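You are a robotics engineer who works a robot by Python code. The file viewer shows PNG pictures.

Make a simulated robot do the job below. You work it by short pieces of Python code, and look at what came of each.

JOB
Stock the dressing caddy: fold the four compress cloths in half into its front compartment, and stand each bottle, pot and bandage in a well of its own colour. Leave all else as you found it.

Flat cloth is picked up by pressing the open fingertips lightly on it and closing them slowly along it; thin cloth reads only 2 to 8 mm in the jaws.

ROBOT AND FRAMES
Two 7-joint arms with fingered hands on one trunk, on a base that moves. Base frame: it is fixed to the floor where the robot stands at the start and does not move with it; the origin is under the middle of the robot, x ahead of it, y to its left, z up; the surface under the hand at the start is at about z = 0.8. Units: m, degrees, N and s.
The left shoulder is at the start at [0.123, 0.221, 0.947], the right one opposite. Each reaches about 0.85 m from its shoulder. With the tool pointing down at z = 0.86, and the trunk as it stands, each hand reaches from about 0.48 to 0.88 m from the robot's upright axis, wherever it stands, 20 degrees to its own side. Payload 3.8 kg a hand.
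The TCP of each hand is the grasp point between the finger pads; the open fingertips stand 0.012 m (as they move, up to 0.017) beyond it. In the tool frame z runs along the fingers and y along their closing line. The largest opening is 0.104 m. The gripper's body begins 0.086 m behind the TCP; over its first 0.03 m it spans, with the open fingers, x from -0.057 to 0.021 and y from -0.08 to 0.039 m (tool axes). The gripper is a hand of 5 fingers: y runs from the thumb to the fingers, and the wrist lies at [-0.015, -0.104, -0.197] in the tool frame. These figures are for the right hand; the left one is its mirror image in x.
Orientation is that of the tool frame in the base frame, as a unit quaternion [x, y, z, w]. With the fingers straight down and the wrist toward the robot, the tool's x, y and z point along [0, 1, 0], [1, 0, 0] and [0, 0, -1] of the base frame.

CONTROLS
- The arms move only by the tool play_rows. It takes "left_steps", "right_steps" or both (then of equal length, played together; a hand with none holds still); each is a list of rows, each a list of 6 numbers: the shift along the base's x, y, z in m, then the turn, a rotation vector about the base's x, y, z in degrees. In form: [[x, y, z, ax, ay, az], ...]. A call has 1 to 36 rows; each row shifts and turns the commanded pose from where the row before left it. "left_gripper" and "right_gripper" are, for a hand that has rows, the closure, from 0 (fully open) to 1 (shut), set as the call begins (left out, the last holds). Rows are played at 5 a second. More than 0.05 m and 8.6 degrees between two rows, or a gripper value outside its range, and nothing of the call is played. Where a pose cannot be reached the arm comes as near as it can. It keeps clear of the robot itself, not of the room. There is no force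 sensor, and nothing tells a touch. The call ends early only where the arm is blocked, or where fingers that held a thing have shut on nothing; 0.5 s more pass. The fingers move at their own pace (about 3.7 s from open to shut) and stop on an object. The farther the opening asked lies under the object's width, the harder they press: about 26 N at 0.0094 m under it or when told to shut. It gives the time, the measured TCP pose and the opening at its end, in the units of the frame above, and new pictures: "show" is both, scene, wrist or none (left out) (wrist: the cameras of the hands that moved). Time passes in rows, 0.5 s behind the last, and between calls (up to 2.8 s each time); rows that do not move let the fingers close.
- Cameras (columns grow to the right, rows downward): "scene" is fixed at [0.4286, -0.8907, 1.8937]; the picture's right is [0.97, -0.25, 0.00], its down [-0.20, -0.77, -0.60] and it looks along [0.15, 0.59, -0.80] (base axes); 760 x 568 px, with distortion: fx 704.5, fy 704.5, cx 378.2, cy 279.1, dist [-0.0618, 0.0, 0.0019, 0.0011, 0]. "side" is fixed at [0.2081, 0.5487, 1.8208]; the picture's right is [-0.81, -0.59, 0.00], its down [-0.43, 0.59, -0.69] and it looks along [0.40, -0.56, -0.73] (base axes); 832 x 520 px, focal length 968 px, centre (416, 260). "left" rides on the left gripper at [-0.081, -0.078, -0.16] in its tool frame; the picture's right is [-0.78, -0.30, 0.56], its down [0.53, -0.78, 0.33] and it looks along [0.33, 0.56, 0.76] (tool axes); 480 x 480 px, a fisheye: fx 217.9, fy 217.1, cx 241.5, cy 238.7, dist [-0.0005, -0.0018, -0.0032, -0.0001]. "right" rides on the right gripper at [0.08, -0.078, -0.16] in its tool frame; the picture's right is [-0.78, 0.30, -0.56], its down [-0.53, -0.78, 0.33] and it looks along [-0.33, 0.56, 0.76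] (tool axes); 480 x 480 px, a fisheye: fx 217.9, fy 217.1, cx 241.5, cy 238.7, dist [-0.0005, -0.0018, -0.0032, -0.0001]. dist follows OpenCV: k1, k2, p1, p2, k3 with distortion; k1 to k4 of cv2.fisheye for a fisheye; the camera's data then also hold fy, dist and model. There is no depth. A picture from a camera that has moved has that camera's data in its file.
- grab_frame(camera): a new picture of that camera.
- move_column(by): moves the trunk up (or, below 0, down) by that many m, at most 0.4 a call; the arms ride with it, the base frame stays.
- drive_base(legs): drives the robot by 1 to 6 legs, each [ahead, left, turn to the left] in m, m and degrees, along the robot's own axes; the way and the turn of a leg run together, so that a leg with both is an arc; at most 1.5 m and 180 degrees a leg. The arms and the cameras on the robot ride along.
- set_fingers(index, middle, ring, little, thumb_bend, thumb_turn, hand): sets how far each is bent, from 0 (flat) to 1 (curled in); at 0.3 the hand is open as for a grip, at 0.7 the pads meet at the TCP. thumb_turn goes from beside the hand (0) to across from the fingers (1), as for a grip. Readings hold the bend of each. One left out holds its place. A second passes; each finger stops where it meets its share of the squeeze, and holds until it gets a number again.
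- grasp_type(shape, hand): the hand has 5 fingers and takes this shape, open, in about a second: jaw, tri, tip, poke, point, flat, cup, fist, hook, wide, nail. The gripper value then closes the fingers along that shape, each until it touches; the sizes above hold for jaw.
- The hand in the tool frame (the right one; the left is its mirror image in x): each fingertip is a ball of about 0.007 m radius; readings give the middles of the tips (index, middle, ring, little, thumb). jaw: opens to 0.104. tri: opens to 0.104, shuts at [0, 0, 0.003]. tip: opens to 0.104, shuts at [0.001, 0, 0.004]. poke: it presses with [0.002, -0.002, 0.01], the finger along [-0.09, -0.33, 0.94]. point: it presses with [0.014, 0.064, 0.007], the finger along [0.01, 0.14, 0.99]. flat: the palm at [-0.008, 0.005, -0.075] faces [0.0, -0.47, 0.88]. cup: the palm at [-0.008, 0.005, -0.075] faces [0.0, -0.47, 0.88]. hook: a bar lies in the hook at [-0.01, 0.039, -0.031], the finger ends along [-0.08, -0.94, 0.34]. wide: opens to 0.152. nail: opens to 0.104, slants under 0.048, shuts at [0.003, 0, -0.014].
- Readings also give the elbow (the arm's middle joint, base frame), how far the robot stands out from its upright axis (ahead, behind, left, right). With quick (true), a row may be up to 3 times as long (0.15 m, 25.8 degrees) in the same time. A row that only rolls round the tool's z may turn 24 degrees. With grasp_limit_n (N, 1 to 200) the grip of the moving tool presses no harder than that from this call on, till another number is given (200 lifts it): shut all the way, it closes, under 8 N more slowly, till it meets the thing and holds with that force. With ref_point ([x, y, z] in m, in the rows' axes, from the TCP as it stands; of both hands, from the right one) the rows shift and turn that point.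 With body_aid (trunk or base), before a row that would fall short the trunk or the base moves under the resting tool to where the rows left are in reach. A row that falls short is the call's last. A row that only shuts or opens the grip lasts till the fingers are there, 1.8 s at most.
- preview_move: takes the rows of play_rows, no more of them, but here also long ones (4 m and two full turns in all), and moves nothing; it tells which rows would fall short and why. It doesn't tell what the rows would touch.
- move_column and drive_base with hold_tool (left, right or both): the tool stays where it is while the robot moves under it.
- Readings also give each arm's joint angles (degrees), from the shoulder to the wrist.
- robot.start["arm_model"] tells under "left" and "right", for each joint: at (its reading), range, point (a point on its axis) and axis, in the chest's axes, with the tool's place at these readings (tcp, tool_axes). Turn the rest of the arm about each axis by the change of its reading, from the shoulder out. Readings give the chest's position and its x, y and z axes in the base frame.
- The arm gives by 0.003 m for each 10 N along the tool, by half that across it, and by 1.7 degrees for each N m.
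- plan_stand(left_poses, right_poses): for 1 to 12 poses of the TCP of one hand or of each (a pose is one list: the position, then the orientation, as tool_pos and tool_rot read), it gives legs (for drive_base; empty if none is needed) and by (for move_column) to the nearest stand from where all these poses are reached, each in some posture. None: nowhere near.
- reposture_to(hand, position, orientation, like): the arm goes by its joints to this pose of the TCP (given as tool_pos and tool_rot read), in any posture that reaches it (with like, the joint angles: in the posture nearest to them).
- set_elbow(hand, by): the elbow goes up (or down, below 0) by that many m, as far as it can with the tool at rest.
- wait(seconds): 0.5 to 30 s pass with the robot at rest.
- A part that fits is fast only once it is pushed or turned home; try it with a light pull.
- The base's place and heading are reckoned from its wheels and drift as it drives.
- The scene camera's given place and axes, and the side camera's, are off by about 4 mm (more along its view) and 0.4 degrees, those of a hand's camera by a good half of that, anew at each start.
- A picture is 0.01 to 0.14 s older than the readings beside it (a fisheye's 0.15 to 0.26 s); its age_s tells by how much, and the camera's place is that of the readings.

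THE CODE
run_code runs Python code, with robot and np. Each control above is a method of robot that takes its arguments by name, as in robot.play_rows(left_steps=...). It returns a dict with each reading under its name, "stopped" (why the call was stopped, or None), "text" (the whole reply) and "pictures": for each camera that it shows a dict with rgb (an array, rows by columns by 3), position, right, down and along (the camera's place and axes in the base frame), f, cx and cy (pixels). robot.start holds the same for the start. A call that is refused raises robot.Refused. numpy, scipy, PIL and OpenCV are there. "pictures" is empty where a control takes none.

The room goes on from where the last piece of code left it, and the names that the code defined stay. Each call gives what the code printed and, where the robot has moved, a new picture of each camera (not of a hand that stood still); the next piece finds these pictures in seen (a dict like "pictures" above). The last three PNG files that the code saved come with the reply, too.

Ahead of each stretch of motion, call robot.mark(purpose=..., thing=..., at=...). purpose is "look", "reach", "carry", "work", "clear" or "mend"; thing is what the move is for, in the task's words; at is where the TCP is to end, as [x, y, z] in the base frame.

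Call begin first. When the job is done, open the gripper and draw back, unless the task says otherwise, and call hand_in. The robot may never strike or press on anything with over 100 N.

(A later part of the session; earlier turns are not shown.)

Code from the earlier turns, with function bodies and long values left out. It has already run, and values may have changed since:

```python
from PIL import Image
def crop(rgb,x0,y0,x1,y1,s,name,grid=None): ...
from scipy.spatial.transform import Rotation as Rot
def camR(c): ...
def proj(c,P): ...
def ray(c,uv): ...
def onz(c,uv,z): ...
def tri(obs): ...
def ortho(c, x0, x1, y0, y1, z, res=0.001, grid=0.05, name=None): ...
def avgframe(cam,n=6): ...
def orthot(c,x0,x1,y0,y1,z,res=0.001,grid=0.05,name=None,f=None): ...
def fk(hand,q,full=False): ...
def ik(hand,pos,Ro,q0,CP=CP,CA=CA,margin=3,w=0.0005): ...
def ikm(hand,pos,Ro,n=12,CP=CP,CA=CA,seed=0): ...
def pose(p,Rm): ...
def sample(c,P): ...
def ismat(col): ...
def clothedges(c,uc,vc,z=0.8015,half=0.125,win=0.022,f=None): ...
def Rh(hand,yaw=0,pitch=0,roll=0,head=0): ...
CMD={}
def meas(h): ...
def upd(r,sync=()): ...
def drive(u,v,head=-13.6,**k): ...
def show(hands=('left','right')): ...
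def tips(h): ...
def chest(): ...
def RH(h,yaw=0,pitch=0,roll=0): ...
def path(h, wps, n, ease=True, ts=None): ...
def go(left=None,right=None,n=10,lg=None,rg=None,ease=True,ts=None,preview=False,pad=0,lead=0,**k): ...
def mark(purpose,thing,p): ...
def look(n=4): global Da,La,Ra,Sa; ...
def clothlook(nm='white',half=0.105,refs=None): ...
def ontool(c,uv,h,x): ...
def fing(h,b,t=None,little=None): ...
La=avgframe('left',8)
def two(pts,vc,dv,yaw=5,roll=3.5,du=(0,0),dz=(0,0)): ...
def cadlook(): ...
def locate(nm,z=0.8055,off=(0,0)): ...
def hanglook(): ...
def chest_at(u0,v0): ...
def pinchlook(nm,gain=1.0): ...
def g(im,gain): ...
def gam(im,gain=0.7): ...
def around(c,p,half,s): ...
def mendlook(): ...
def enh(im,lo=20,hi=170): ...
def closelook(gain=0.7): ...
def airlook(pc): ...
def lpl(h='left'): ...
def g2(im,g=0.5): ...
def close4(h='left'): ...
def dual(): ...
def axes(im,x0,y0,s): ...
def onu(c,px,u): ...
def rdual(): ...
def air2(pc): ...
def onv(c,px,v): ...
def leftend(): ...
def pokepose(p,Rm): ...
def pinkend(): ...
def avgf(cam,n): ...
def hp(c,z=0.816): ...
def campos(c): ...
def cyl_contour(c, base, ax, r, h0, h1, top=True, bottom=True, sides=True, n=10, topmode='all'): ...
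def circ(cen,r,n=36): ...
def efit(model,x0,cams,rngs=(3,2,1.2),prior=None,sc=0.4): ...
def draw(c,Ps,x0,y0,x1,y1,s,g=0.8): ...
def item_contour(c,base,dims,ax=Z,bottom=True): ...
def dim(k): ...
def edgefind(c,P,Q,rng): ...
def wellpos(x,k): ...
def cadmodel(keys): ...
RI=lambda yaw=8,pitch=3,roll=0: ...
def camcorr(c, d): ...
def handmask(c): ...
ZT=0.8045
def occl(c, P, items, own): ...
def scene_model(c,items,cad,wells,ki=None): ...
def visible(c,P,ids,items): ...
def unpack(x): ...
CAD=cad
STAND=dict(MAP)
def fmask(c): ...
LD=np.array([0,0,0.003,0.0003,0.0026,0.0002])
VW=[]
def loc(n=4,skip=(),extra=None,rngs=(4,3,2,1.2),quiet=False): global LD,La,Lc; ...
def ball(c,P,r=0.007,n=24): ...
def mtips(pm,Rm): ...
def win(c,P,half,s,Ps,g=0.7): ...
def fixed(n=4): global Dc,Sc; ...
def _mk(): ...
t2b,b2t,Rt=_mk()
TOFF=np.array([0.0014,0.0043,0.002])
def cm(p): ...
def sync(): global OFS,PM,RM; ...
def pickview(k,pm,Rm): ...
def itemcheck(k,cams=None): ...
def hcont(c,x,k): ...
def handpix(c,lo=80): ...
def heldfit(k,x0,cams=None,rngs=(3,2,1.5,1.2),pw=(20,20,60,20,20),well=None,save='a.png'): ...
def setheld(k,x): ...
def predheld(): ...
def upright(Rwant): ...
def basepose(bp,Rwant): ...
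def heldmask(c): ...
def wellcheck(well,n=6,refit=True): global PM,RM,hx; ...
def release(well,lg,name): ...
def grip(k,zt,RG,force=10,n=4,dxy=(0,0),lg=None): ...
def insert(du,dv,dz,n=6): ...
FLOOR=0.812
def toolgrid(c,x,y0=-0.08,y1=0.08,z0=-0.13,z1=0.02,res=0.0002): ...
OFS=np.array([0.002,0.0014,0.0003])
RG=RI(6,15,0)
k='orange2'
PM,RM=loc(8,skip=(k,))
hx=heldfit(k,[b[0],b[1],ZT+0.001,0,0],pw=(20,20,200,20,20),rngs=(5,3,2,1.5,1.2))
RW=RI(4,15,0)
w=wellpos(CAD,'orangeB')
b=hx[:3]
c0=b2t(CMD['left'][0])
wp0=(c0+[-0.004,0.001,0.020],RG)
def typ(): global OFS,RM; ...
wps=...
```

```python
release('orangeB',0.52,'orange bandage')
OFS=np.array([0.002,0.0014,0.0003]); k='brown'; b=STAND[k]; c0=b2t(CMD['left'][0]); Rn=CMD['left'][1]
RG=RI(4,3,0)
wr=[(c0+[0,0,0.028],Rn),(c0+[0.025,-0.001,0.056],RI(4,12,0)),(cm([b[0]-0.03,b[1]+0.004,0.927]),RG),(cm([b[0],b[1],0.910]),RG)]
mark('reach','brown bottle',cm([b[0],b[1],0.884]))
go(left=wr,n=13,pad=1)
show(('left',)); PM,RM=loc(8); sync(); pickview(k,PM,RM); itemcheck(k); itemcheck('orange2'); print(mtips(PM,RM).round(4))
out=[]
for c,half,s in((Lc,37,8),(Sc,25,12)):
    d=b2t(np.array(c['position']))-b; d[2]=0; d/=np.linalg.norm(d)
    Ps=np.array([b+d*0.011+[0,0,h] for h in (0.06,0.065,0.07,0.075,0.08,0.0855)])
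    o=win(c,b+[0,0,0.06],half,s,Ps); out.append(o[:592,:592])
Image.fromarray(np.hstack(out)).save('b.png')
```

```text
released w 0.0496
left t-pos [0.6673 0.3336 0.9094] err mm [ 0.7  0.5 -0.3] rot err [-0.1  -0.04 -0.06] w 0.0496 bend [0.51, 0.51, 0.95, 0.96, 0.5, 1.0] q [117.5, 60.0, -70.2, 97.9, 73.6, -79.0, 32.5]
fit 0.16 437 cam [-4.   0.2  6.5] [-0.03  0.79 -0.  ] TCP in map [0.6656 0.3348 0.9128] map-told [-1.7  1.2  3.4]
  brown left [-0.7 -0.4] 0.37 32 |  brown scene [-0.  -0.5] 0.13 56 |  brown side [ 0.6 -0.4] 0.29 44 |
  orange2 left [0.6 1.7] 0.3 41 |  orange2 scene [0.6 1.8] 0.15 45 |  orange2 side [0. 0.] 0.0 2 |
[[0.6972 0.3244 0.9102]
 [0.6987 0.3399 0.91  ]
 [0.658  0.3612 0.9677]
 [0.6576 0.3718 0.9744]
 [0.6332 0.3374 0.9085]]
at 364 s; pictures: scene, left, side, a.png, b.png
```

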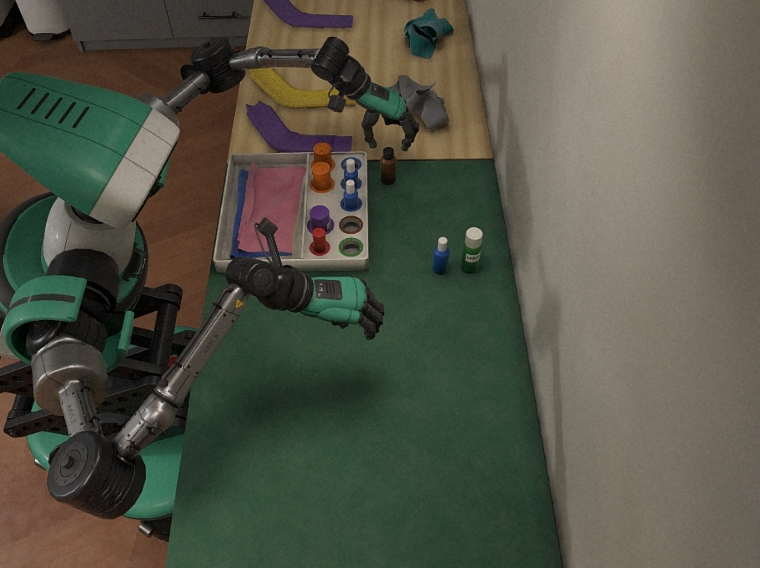

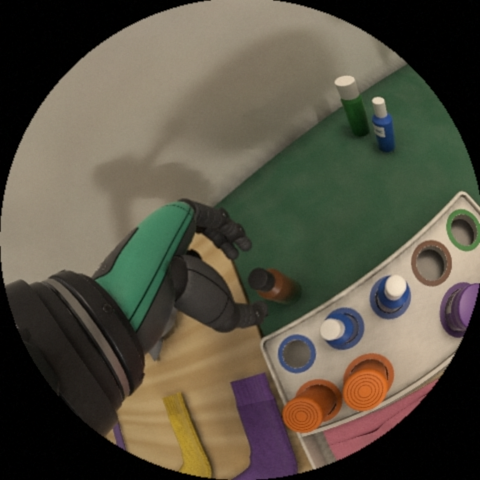

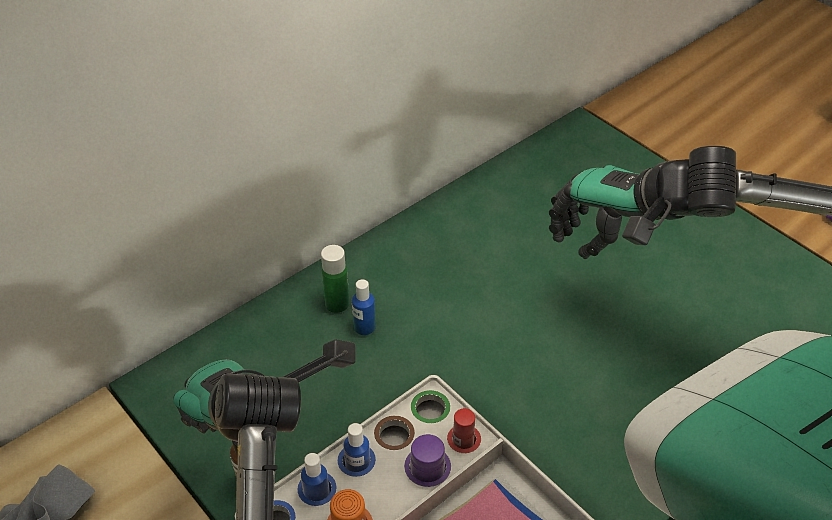

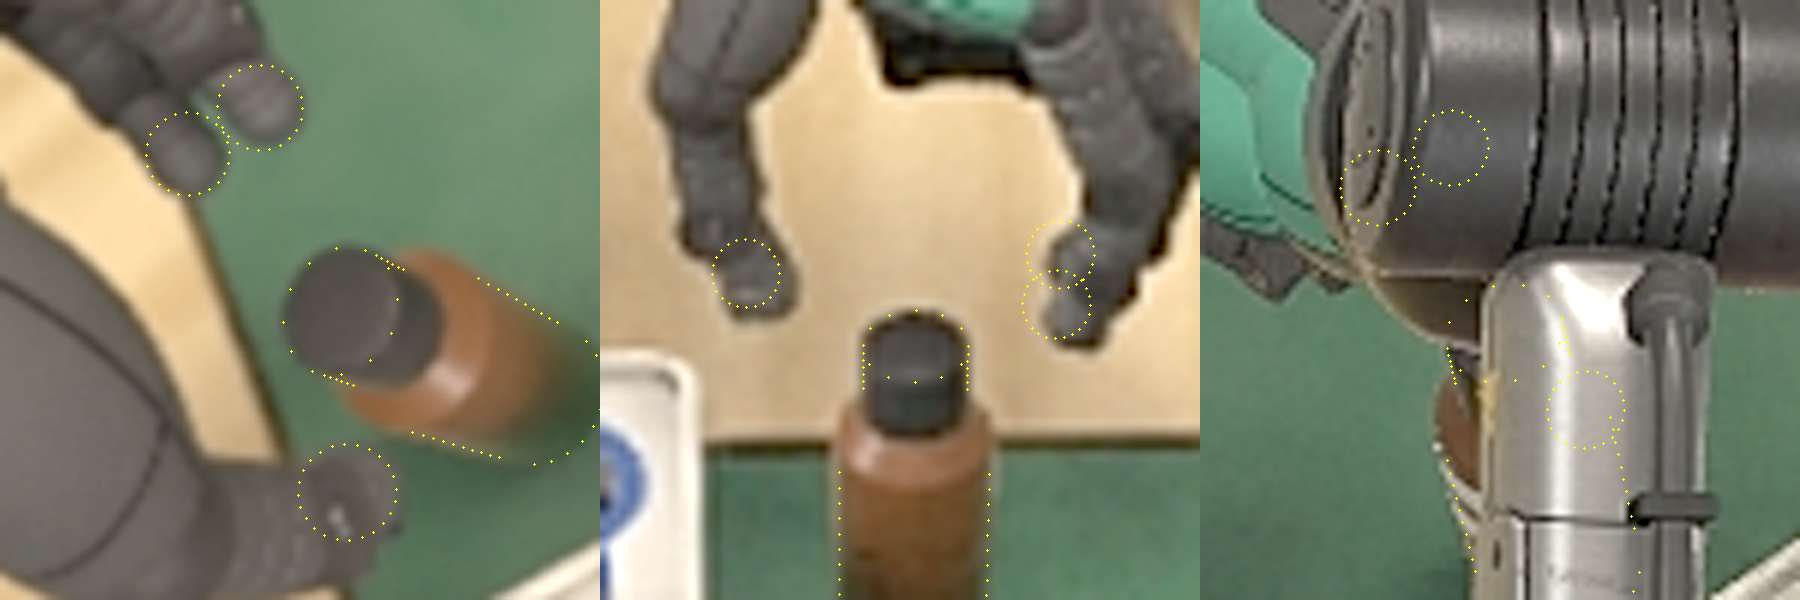

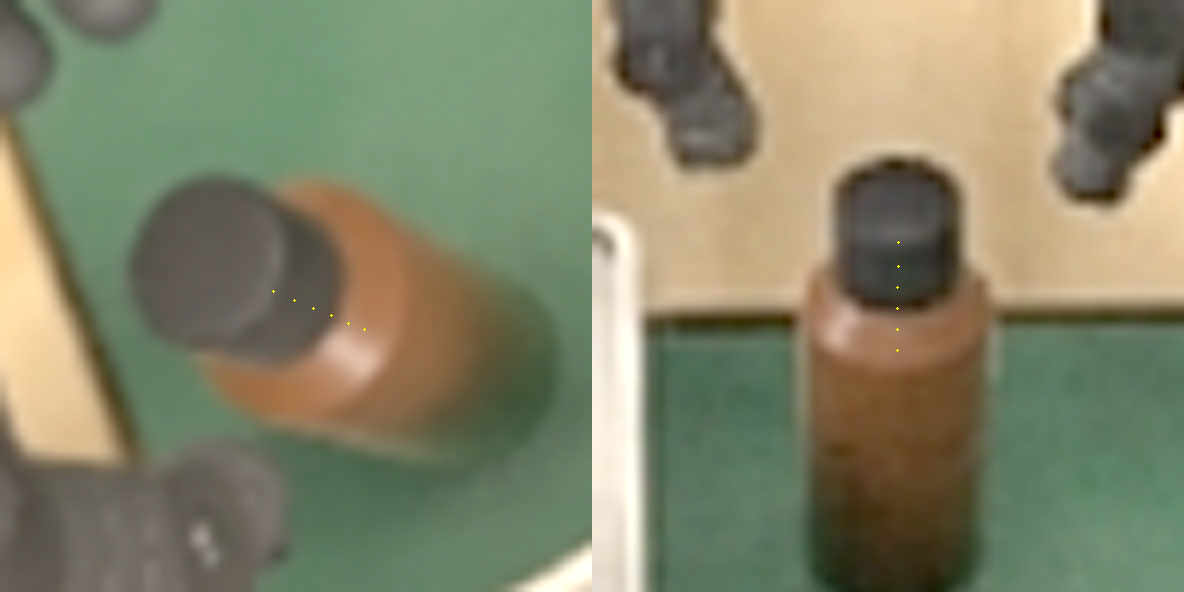

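```python
k='brown'; OFS=np.array([0.0022,0.0015,0.0003])
grip(k,0.885,RG,force=10,n=4,dxy=(0.001,0.0003),lg=0.66)
PM,RM=loc(8,skip=(k,)); sync(); fixed(8); b=STAND[k]
hx=heldfit(k,[b[0],b[1],ZT+0.001,0,0],pw=(20,20,200,40,40)); print(mtips(PM,RM).round(4))
```

```text
left t-pos [0.6679 0.3334 0.8839] err mm [ 0.6  0.1 -0.8] rot err [-0.1  -0.04 -0.06] w 0.0154 bend [0.64, 0.65, 0.99, 1.0, 0.63, 1.0] q [115.5, 61.6, -72.2, 99.9, 72.3, -75.6, 33.8]
[[-0.0089, 0.0136, 0.0037], [0.0089, 0.0144, 0.0035], [0.0251, -0.0072, -0.0611], [0.0364, -0.0077, -0.0672], [-0.0003, -0.0162, 0.0028]]
fit 0.13 365 cam [-0.3  0.3  3.2] [-0.01  0.72  0.04] TCP in map [0.6701 0.3348 0.8841] map-told [2.2 1.4 0.2]
brown base [0.6686 0.3345 0.8051] top [0.6701 0.3334 0.8905] tilt deg [ 1.  -0.7] res 0.21 86
[[0.6832 0.3249 0.881 ]
 [0.6852 0.3426 0.8812]
 [0.6622 0.3607 0.9448]
 [0.6622 0.372  0.9509]
 [0.654  0.3356 0.8807]]
at 367 s; pictures: scene, left, side, a.png
```

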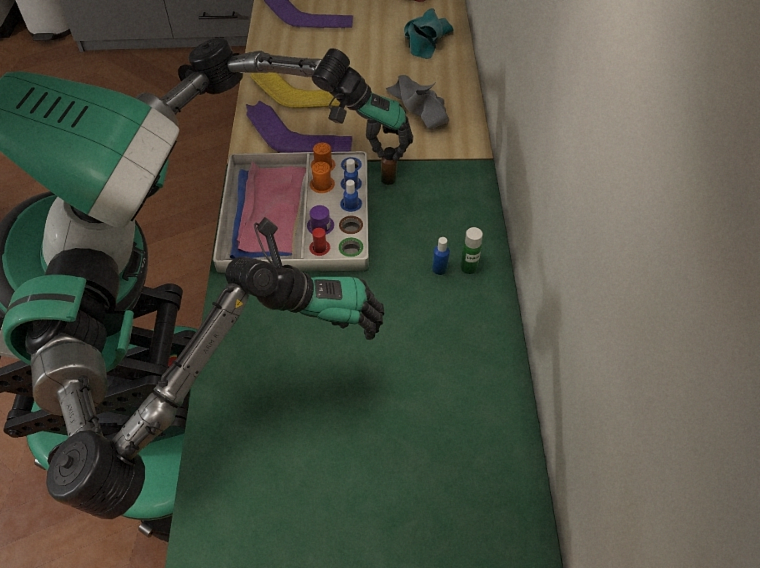

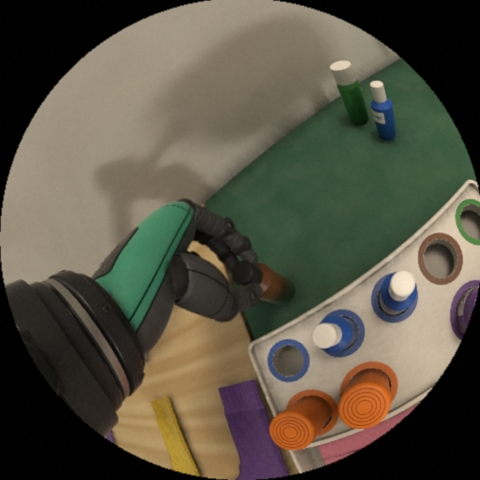

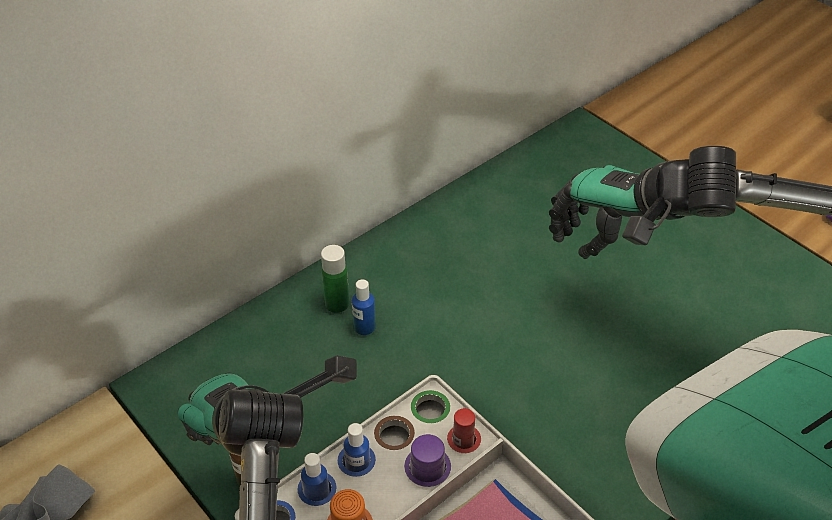

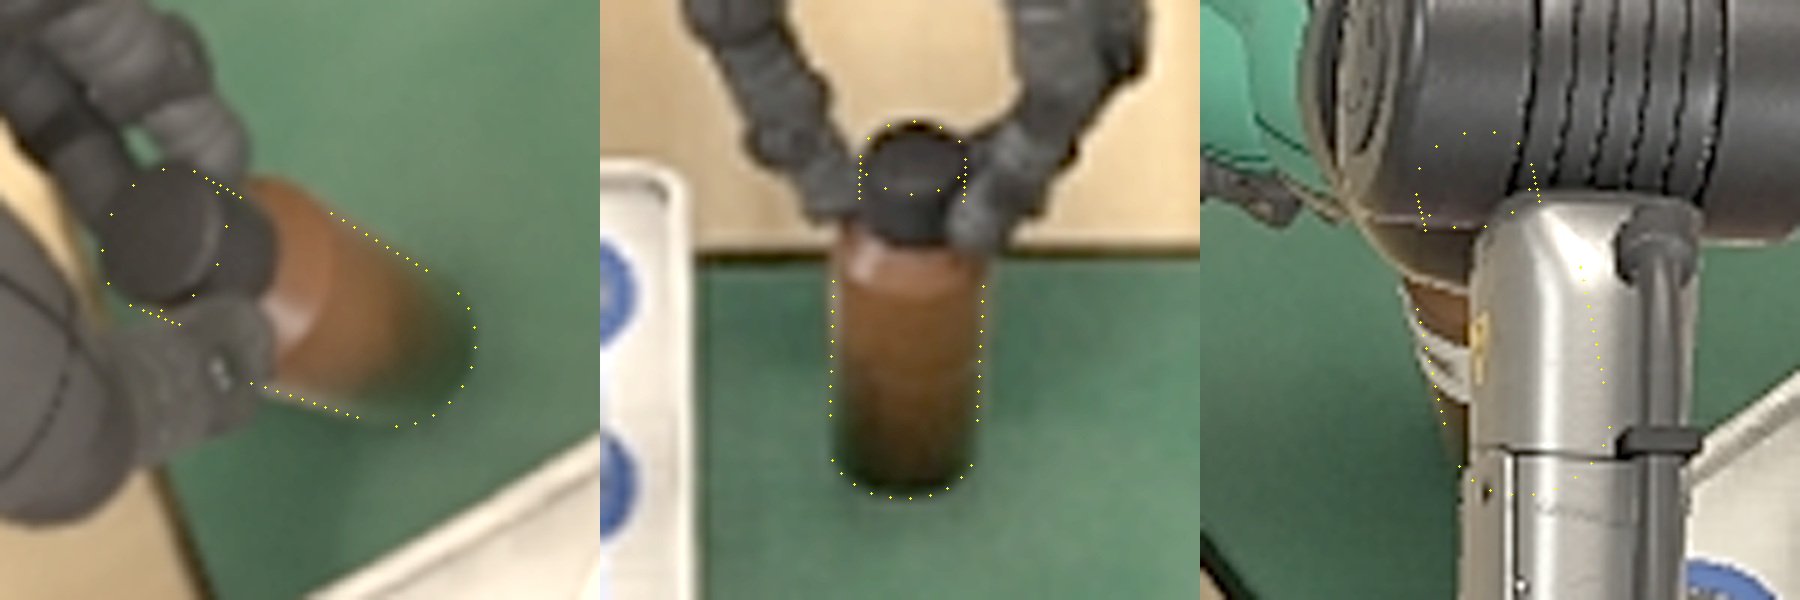

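```python
hx2=hx.copy(); hx2[3:]*=0.6
setheld(k,hx2); HM=heldmask(Lc); del STAND[k]
RW=RI(8,3,0); w=wellpos(CAD,'brown'); b=hx[:3]; c0=b2t(CMD['left'][0])
wp0=(c0+[0,-0.002,0.018],RG)
typ()
wps=[wp0,basepose([0.666,0.275,0.856],RG),basepose([0.64,0.198,0.868],RW),basepose([w[0]+0.007,w[1]+0.001,0.863],RW),basepose([w[0],w[1],0.8445],RW)]
mark('carry','brown bottle',basepose([w[0],w[1],FLOOR],RW)[0])
go(left=wps,n=17,pad=2); show(('left',))
wellcheck('brown',n=10,refit=False)
```

```text
left t-pos [0.5883 0.1759 0.9223] err mm [ 0.7  0.4 -0.5] rot err [ 0.19  0.02 -0.11] w 0.0151 bend [0.64, 0.65, 1.0, 1.0, 0.63, 1.0] q [122.2, 48.4, -71.2, 114.6, 71.9, -88.3, 56.0]
fit 0.19 384 cam [-2.3 -0.8  2.6] [0.19 0.43 0.1 ] TCP in map [0.5893 0.1765 0.9226] map-told [1.  0.7 0.3]
brown base [0.5887 0.1777 0.8417] top [0.5901 0.1779 0.9272] tilt deg [0.9 0.2] res 0.33 79
  vs carried pose mm [-0.1  1.6 -1.9] deg [1.1 0.5] | base-well mm [0.2 1.6 4.5]
at 371 s; pictures: scene, left, side, a.png
```

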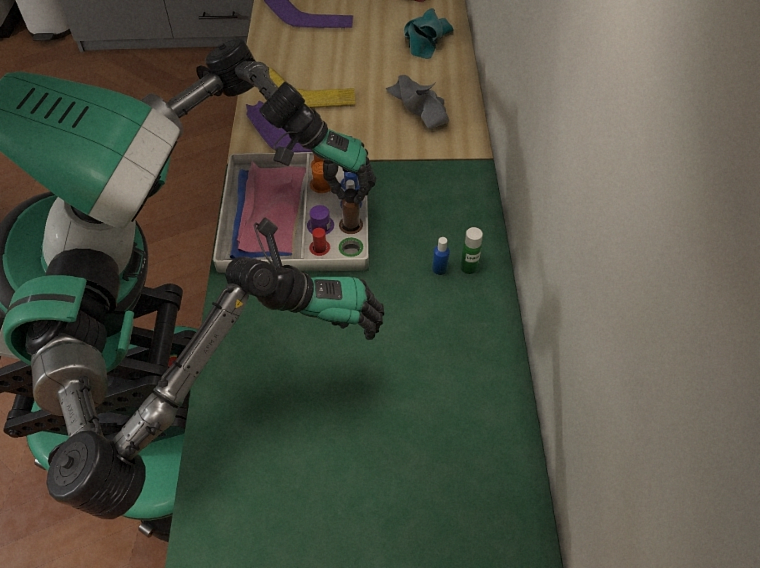

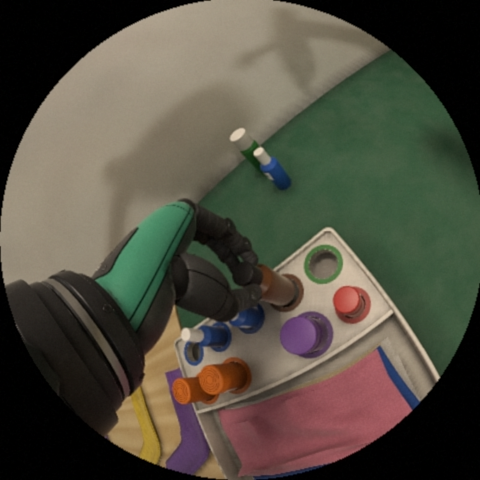

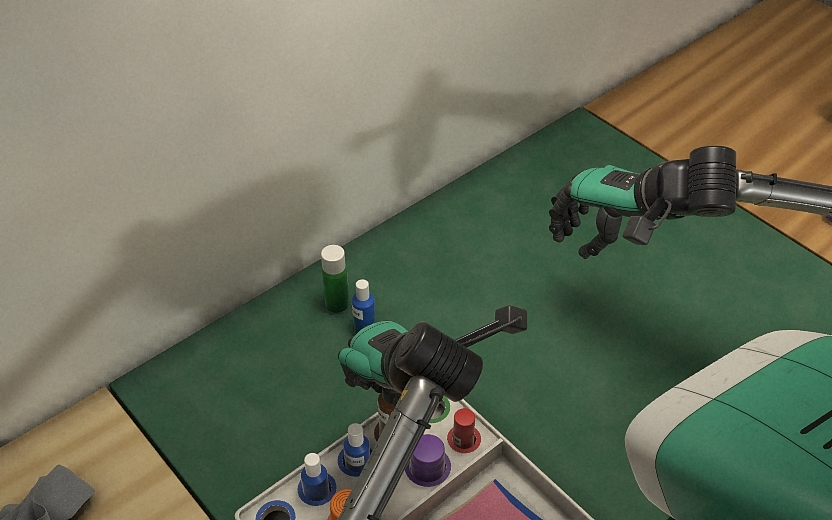

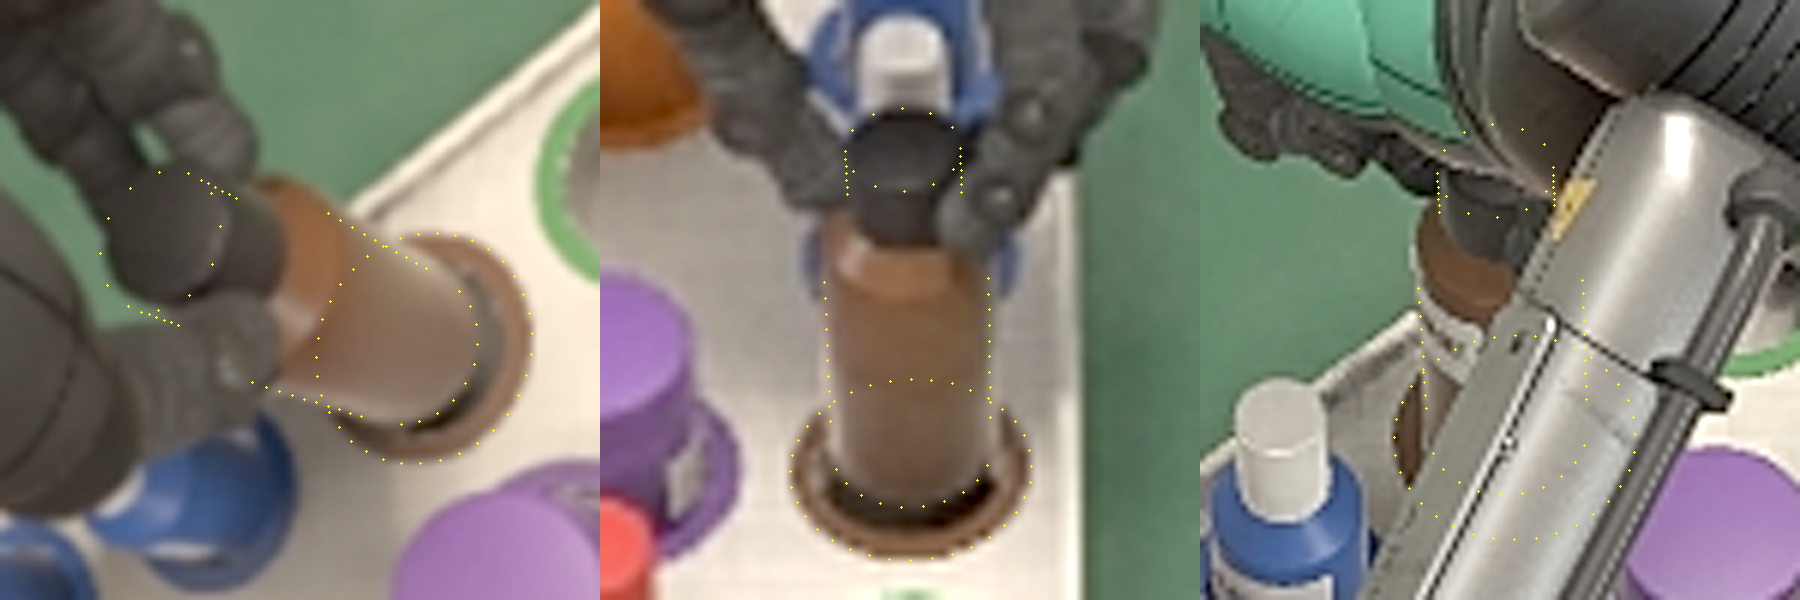

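```python
insert(-0.0001,-0.0012,0.0335,n=7)
wellcheck('brown',n=6,refit=False); print(mtips(PM,RM).round(4))
# reach check for the green bottle
OFS=np.array([0.002,0.0014,0.0003]); b=STAND['green']; c0=b2t(CMD['left'][0]); Rn=CMD['left'][1]
for yaw,pitch in((20,8),(25,12),(30,12)):
    RG=RI(yaw,pitch,0); print(yaw,pitch)
    wr=[(c0+[0,0,0.024],Rn),(c0+[0.03,-0.008,0.045],Rn),(cm([0.73,0.125,0.942]),RG),(cm([b[0]-0.02,b[1]+0.008,0.938]),RG),(cm([b[0],b[1],0.929]),RG),(cm([b[0],b[1],0.902]),RG)]
    go(left=wr,n=20,preview=True)
```

```text
left t-pos [0.5883 0.1741 0.8901] err mm [ 0.7 -0.2  0.8] rot err [ 0.27 -0.05 -0.1 ] w 0.0157 bend [0.65, 0.65, 1.0, 1.0, 0.63, 1.0] q [118.6, 49.7, -72.7, 117.4, 68.3, -85.7, 57.8]
fit 0.22 351 cam [-2.  -0.5  2.7] [0.22 0.47 0.11] TCP in map [0.5894 0.1752 0.8905] map-told [1.2 1.1 0.4]
brown base [0.5879 0.1755 0.8114] top [0.5895 0.1755 0.8969] tilt deg [1.  0.1] res 0.27 65
  vs carried pose mm [-1.   0.5  0. ] deg [1.2 0.5] | base-well mm [ -0.6  -0.6 -25.7]
[[0.6019 0.1645 0.8871]
 [0.6034 0.1821 0.8874]
 [0.5855 0.2015 0.9558]
 [0.5848 0.2134 0.9602]
 [0.5723 0.1779 0.887 ]]
20 8
left max row [0.022 2.962]
every row is in reach
left fingertips at the last pose, as now bent (base frame): [[0.824, -0.124, 0.899], [0.832, -0.11, 0.899], [0.819, -0.082, 0.965], [0.823, -0.07, 0.97], [0.802, -0.101, 0.895]]
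25 12
left max row [0.023 4.152]
every row is in reach
left fingertips at the last pose, as now bent (base frame): [[0.823, -0.125, 0.9], [0.832, -0.111, 0.9], [0.818, -0.08, 0.964], [0.823, -0.068, 0.969], [0.804, -0.1, 0.894]]
30 12
left max row [0.024 4.971]
every row is in reach
left fingertips at the last pose, as now bent (base frame): [[0.821, -0.126, 0.9], [0.832, -0.113, 0.9], [0.821, -0.08, 0.964], [0.826, -0.069, 0.969], [0.805, -0.099, 0.894]]
at 373 s; pictures: scene, left, side, a.png
```

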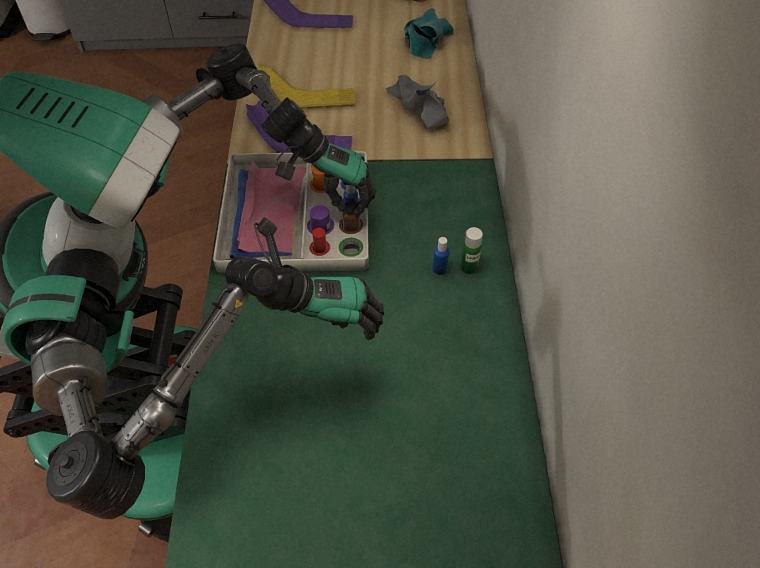

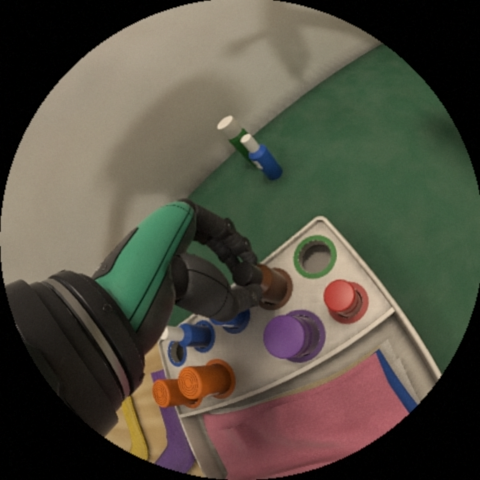

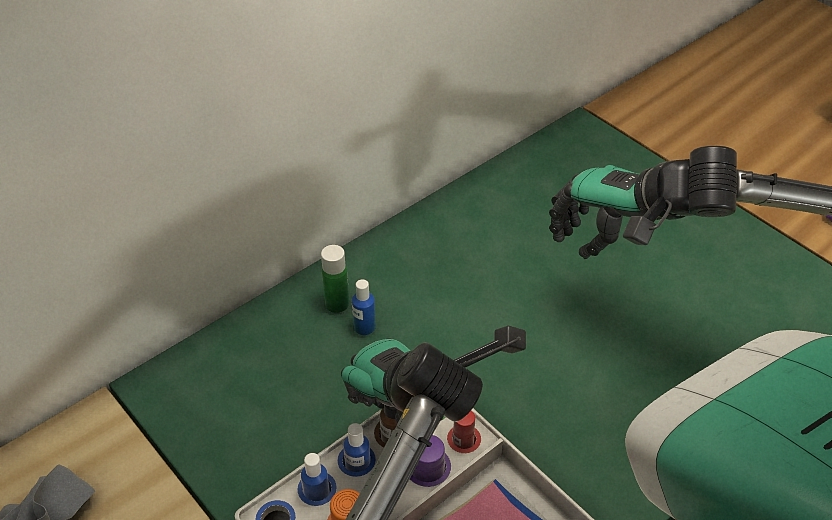

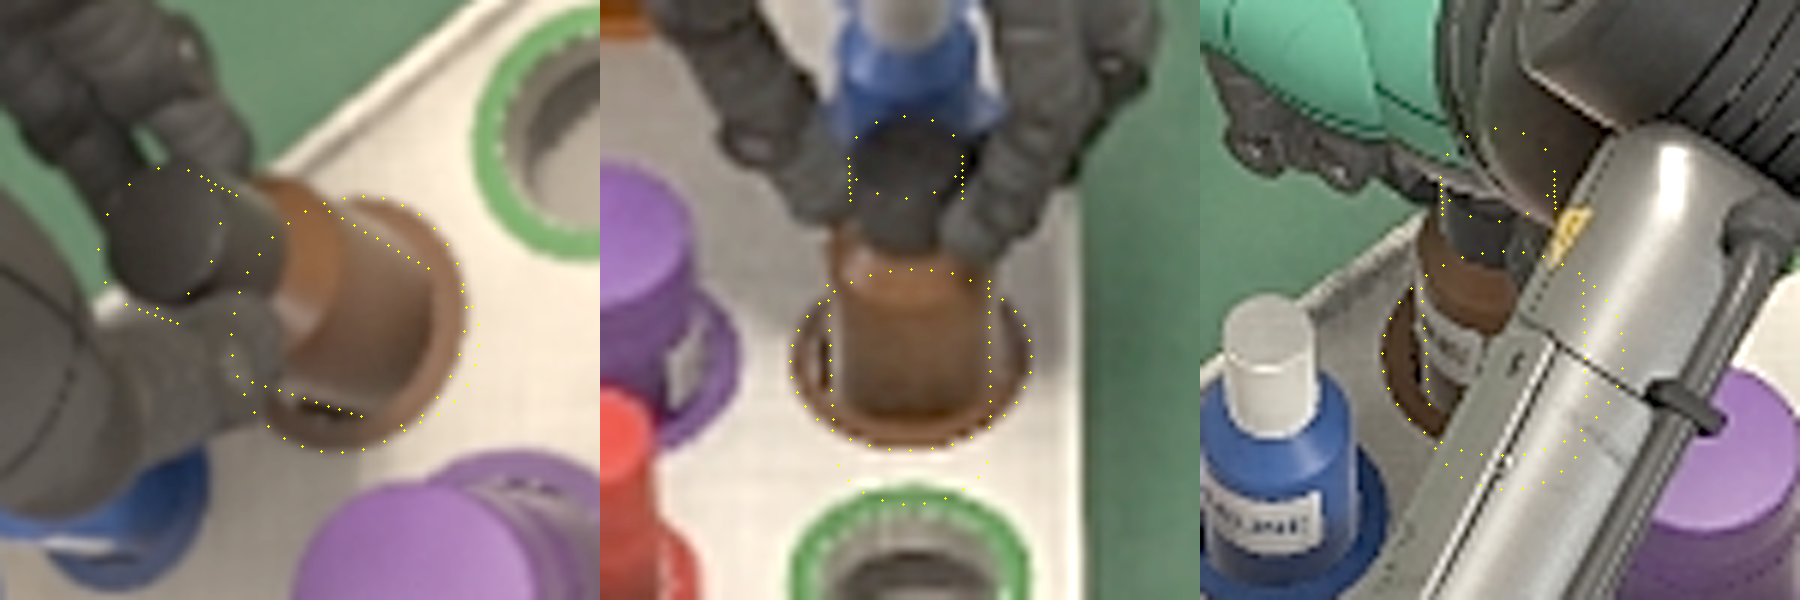

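```python
release('brown',0.68,'brown bottle')
OFS=np.array([0.002,0.0014,0.0003]); k='green'; b=STAND[k]; c0=b2t(CMD['left'][0]); Rn=CMD['left'][1]
RG=RI(21,9,0)
wr=[(c0+[0,0,0.024],Rn),(c0+[0.03,-0.008,0.044],Rn),(cm([0.73,0.125,0.943]),RG),(cm([b[0]-0.02,b[1]+0.008,0.939]),RG),(cm([b[0],b[1],0.929]),RG)]
mark('reach','green bottle',cm([b[0],b[1],0.902]))
go(left=wr,n=16,pad=2,lg=0.56)
show(('left',)); PM,RM=loc(8); sync(); pickview(k,PM,RM); itemcheck(k); itemcheck('blue3'); itemcheck('brown'); print(mtips(PM,RM).round(4))
```

```text
released w 0.0325
left t-pos [0.819  0.0854 0.928 ] err mm [ 0.6 -0.  -0.7] rot err [ 0.07 -0.01  0.1 ] w 0.0429 bend [0.52, 0.53, 0.95, 0.96, 0.55, 1.0] q [121.6, 6.8, -70.7, 40.4, 70.2, -64.3, 12.5]
fit 0.22 95 cam [-2.   0.3  1.2] [0.33 0.2  0.16] TCP in map [0.8211 0.0866 0.9276] map-told [ 2.1  1.2 -0.4]
  green left [-0.1 -0. ] 0.24 39 |  green scene [ 0.1 -0.3] 0.24 56 |  green side [-1.4 -0.2] 0.3 44 |
  blue3 left [0.1 0. ] 0.17 53 |  blue3 scene [-0.1 -0.2] 0.15 56 |  blue3 side [ 0.3 -0.1] 0.27 44 |
  brown left [0. 0.] 0.0 2 |  brown scene [ 0.6 -1.6] 0.38 47 |  brown side [ 1.2 -2.2] 0.32 40 |
[[0.8462 0.0679 0.9284]
 [0.852  0.0835 0.9287]
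 [0.8154 0.1153 0.9811]
 [0.8177 0.1269 0.9879]
 [0.7928 0.0971 0.9197]]
at 378 s; pictures: scene, left, side, a.png
```

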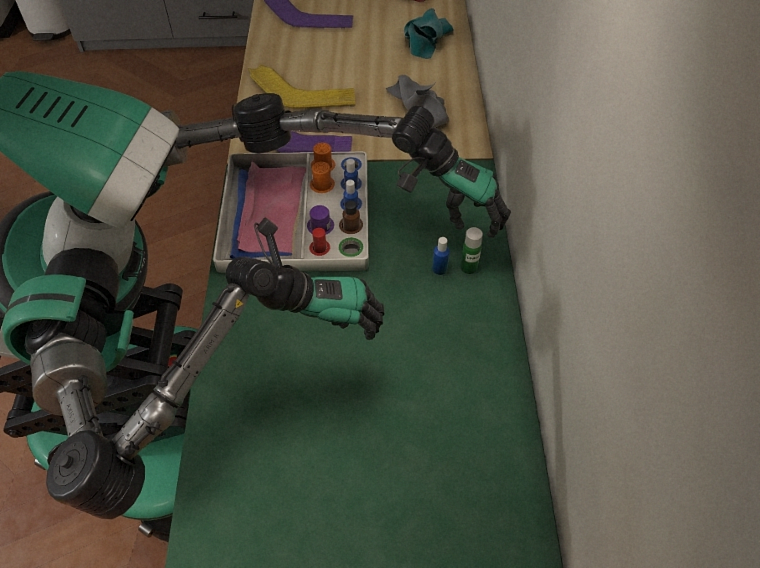

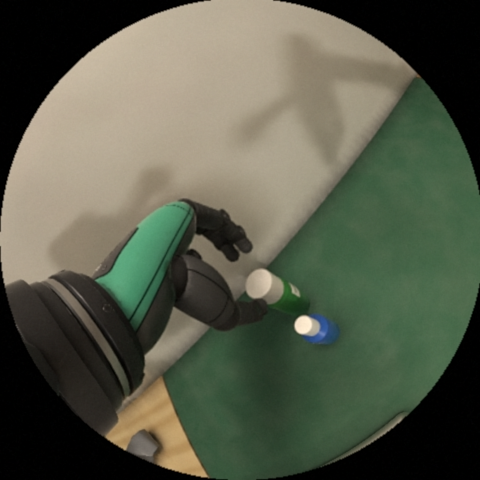

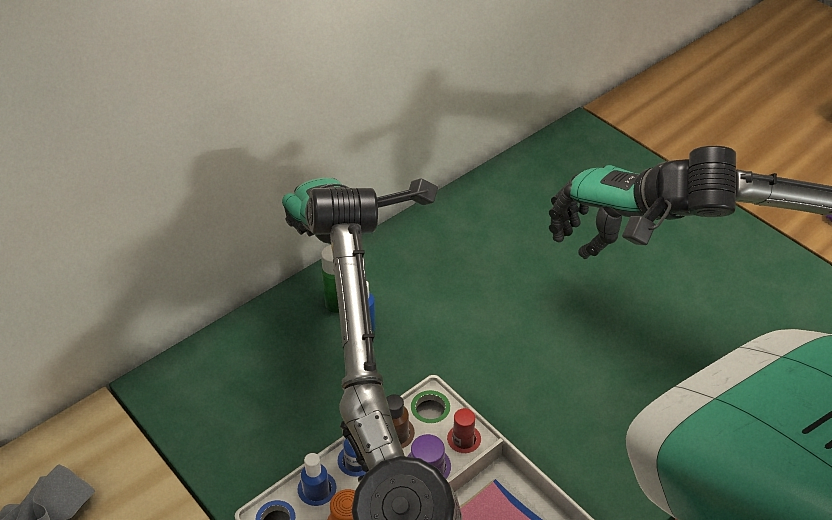

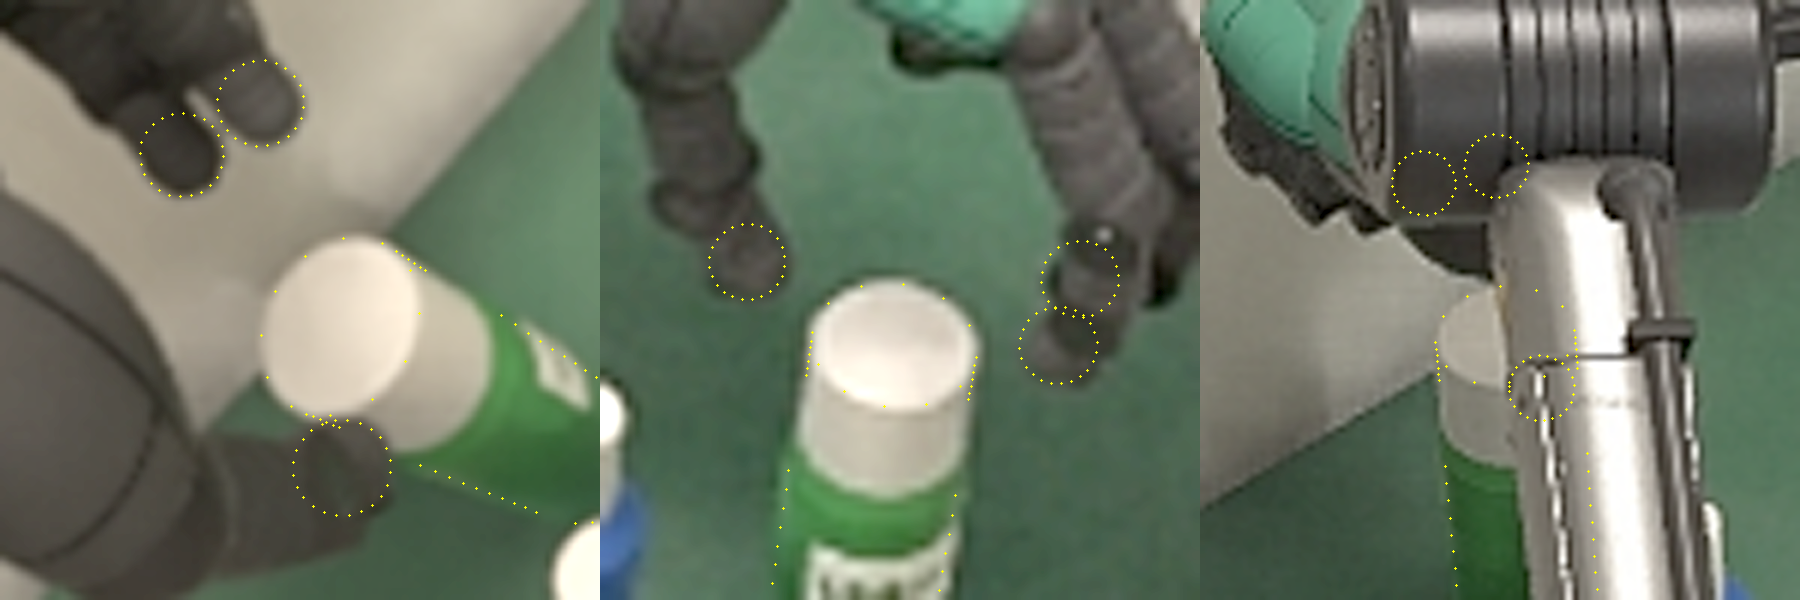

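```python
k='green'
grip(k,0.901,RG,force=10,n=4,dxy=(0.0004,-0.0002))
LD=np.r_[-0.001,0.0002,0.0025,np.radians([0.1,0.55,0.1])/5]
PM,RM=loc(8,skip=(k,)); sync(); fixed(8); b=STAND[k]
hx=heldfit(k,[b[0],b[1],ZT+0.001,0,0],pw=(20,20,200,40,40),rngs=(4,3,2,1.5,1.2)); print(mtips(PM,RM).round(4))
```

```text
left t-pos [0.8185 0.0851 0.9011] err mm [ 0.5 -0.4 -1. ] rot err [ 0.07 -0.01  0.1 ] w 0.0215 bend [0.62, 0.61, 0.99, 1.0, 0.61, 1.0] q [119.8, 9.4, -74.1, 45.1, 70.9, -61.8, 15.5]
[[-0.0097, 0.0173, 0.0046], [0.0094, 0.0194, 0.0037], [0.0249, -0.008, -0.0606], [0.0359, -0.0076, -0.067], [0.0001, -0.0208, 0.0029]]
fit 0.23 60 cam [ 2.1  1.3 -3. ] [-0.04  0.66  0.79] TCP in map [0.8231 0.0876 0.8953] map-told [ 4.6  2.6 -5.8]
green base [0.8228 0.0851 0.8047] top [0.8212 0.0862 0.9075] tilt deg [-0.9  0.6] res 0.33 78
[[0.8365 0.0724 0.8933]
 [0.8449 0.0897 0.8944]
 [0.816  0.117  0.954 ]
 [0.8193 0.1275 0.9603]
 [0.8042 0.0946 0.8894]]
at 381 s; pictures: scene, left, side, a.png
```

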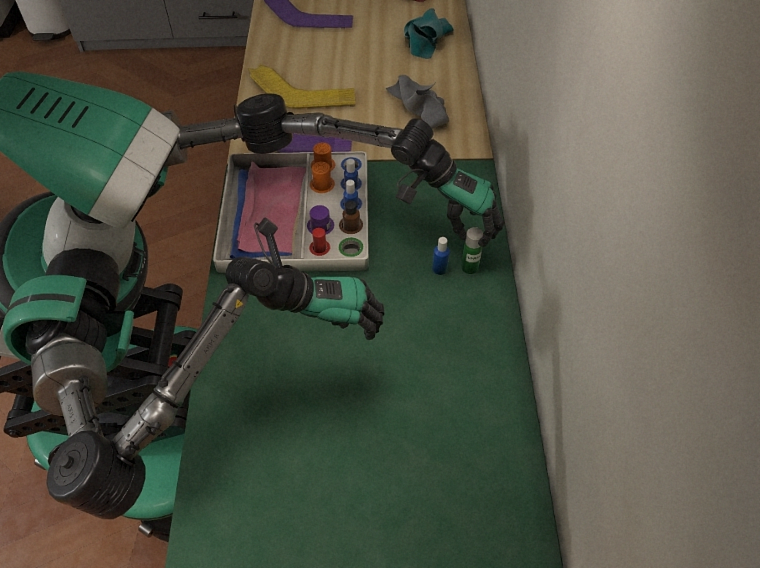

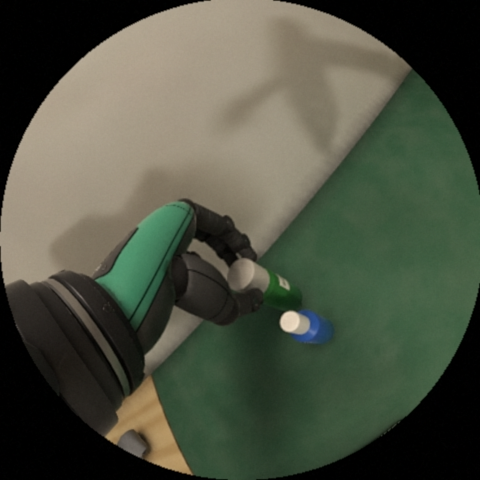

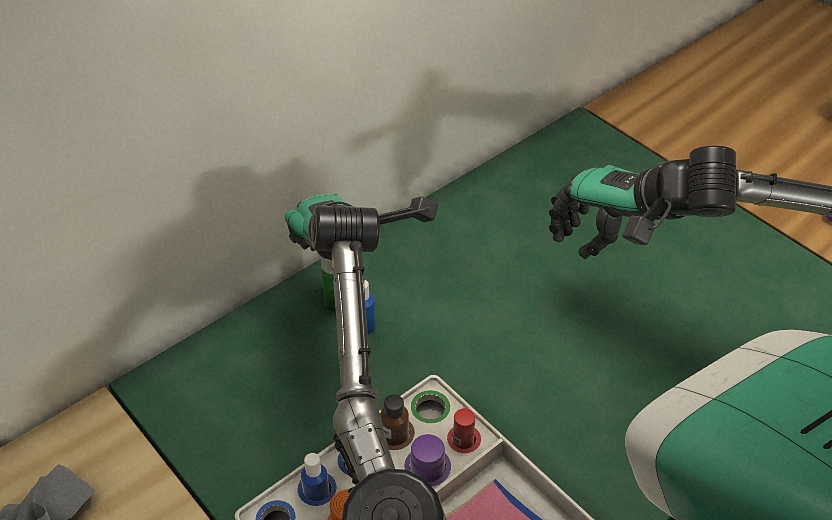

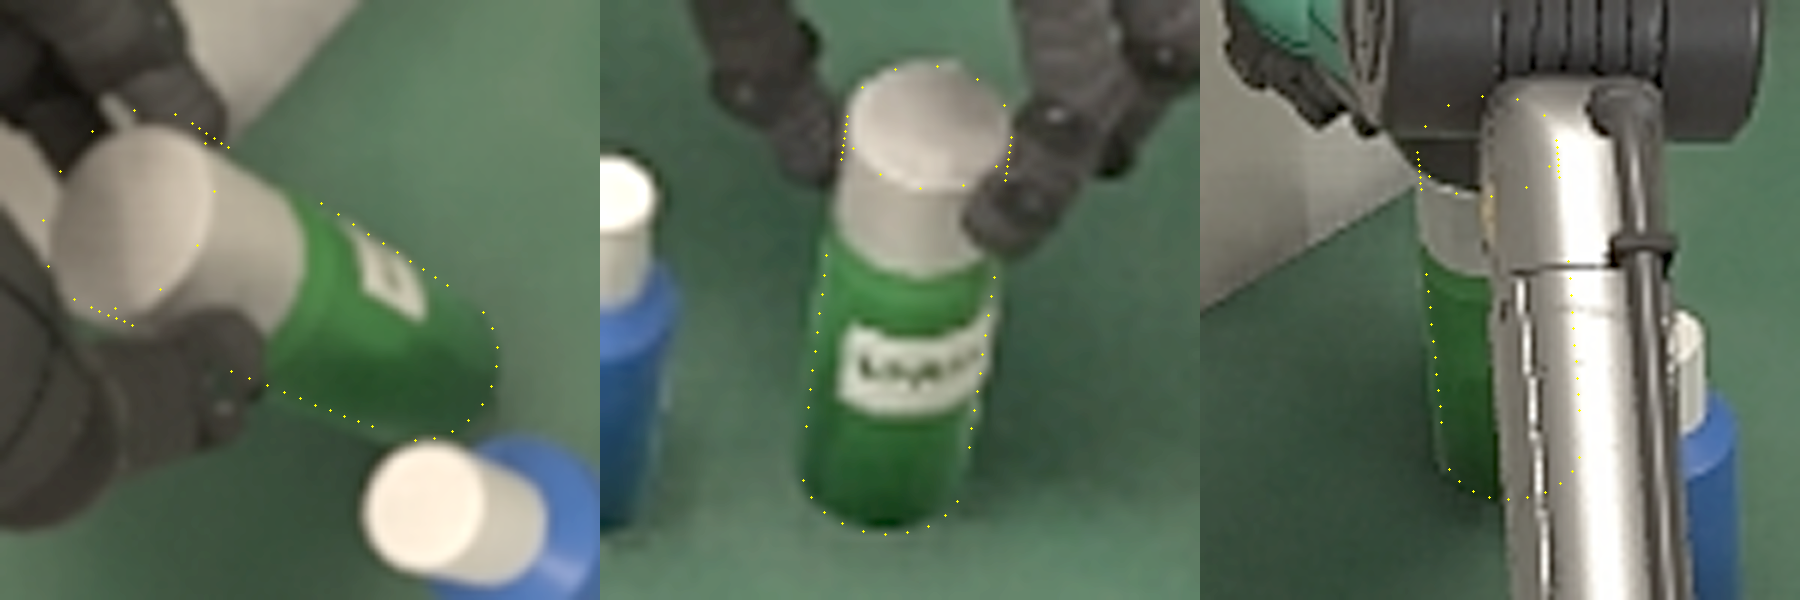

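```python
LD=VW[-2][2].copy(); print(LD)
Lc=camcorr(La,LD); p,Rm=meas('left'); Rc=Rot.from_rotvec(t2b(LD[3:]*5)).as_matrix()
PM=b2t(Lc['position']+Rc@(p+Rm@TOFF-np.array(La['position']))); RM=Rc@Rm; sync(); print(PM)
hx=heldfit(k,[b[0],b[1],ZT+0.001,0,0],pw=(20,20,200,40,40),rngs=(4,3,2,1.5,1.2))
```

```text
[-0.00199783  0.00028047  0.00116672  0.00116675  0.00069251  0.00057446]
[0.82069163 0.0862517  0.90074391]
green base [0.822  0.0851 0.8057] top [0.821  0.0851 0.9085] tilt deg [-0.5  0. ] res 0.25 82
at 381 s; pictures: a.png
```

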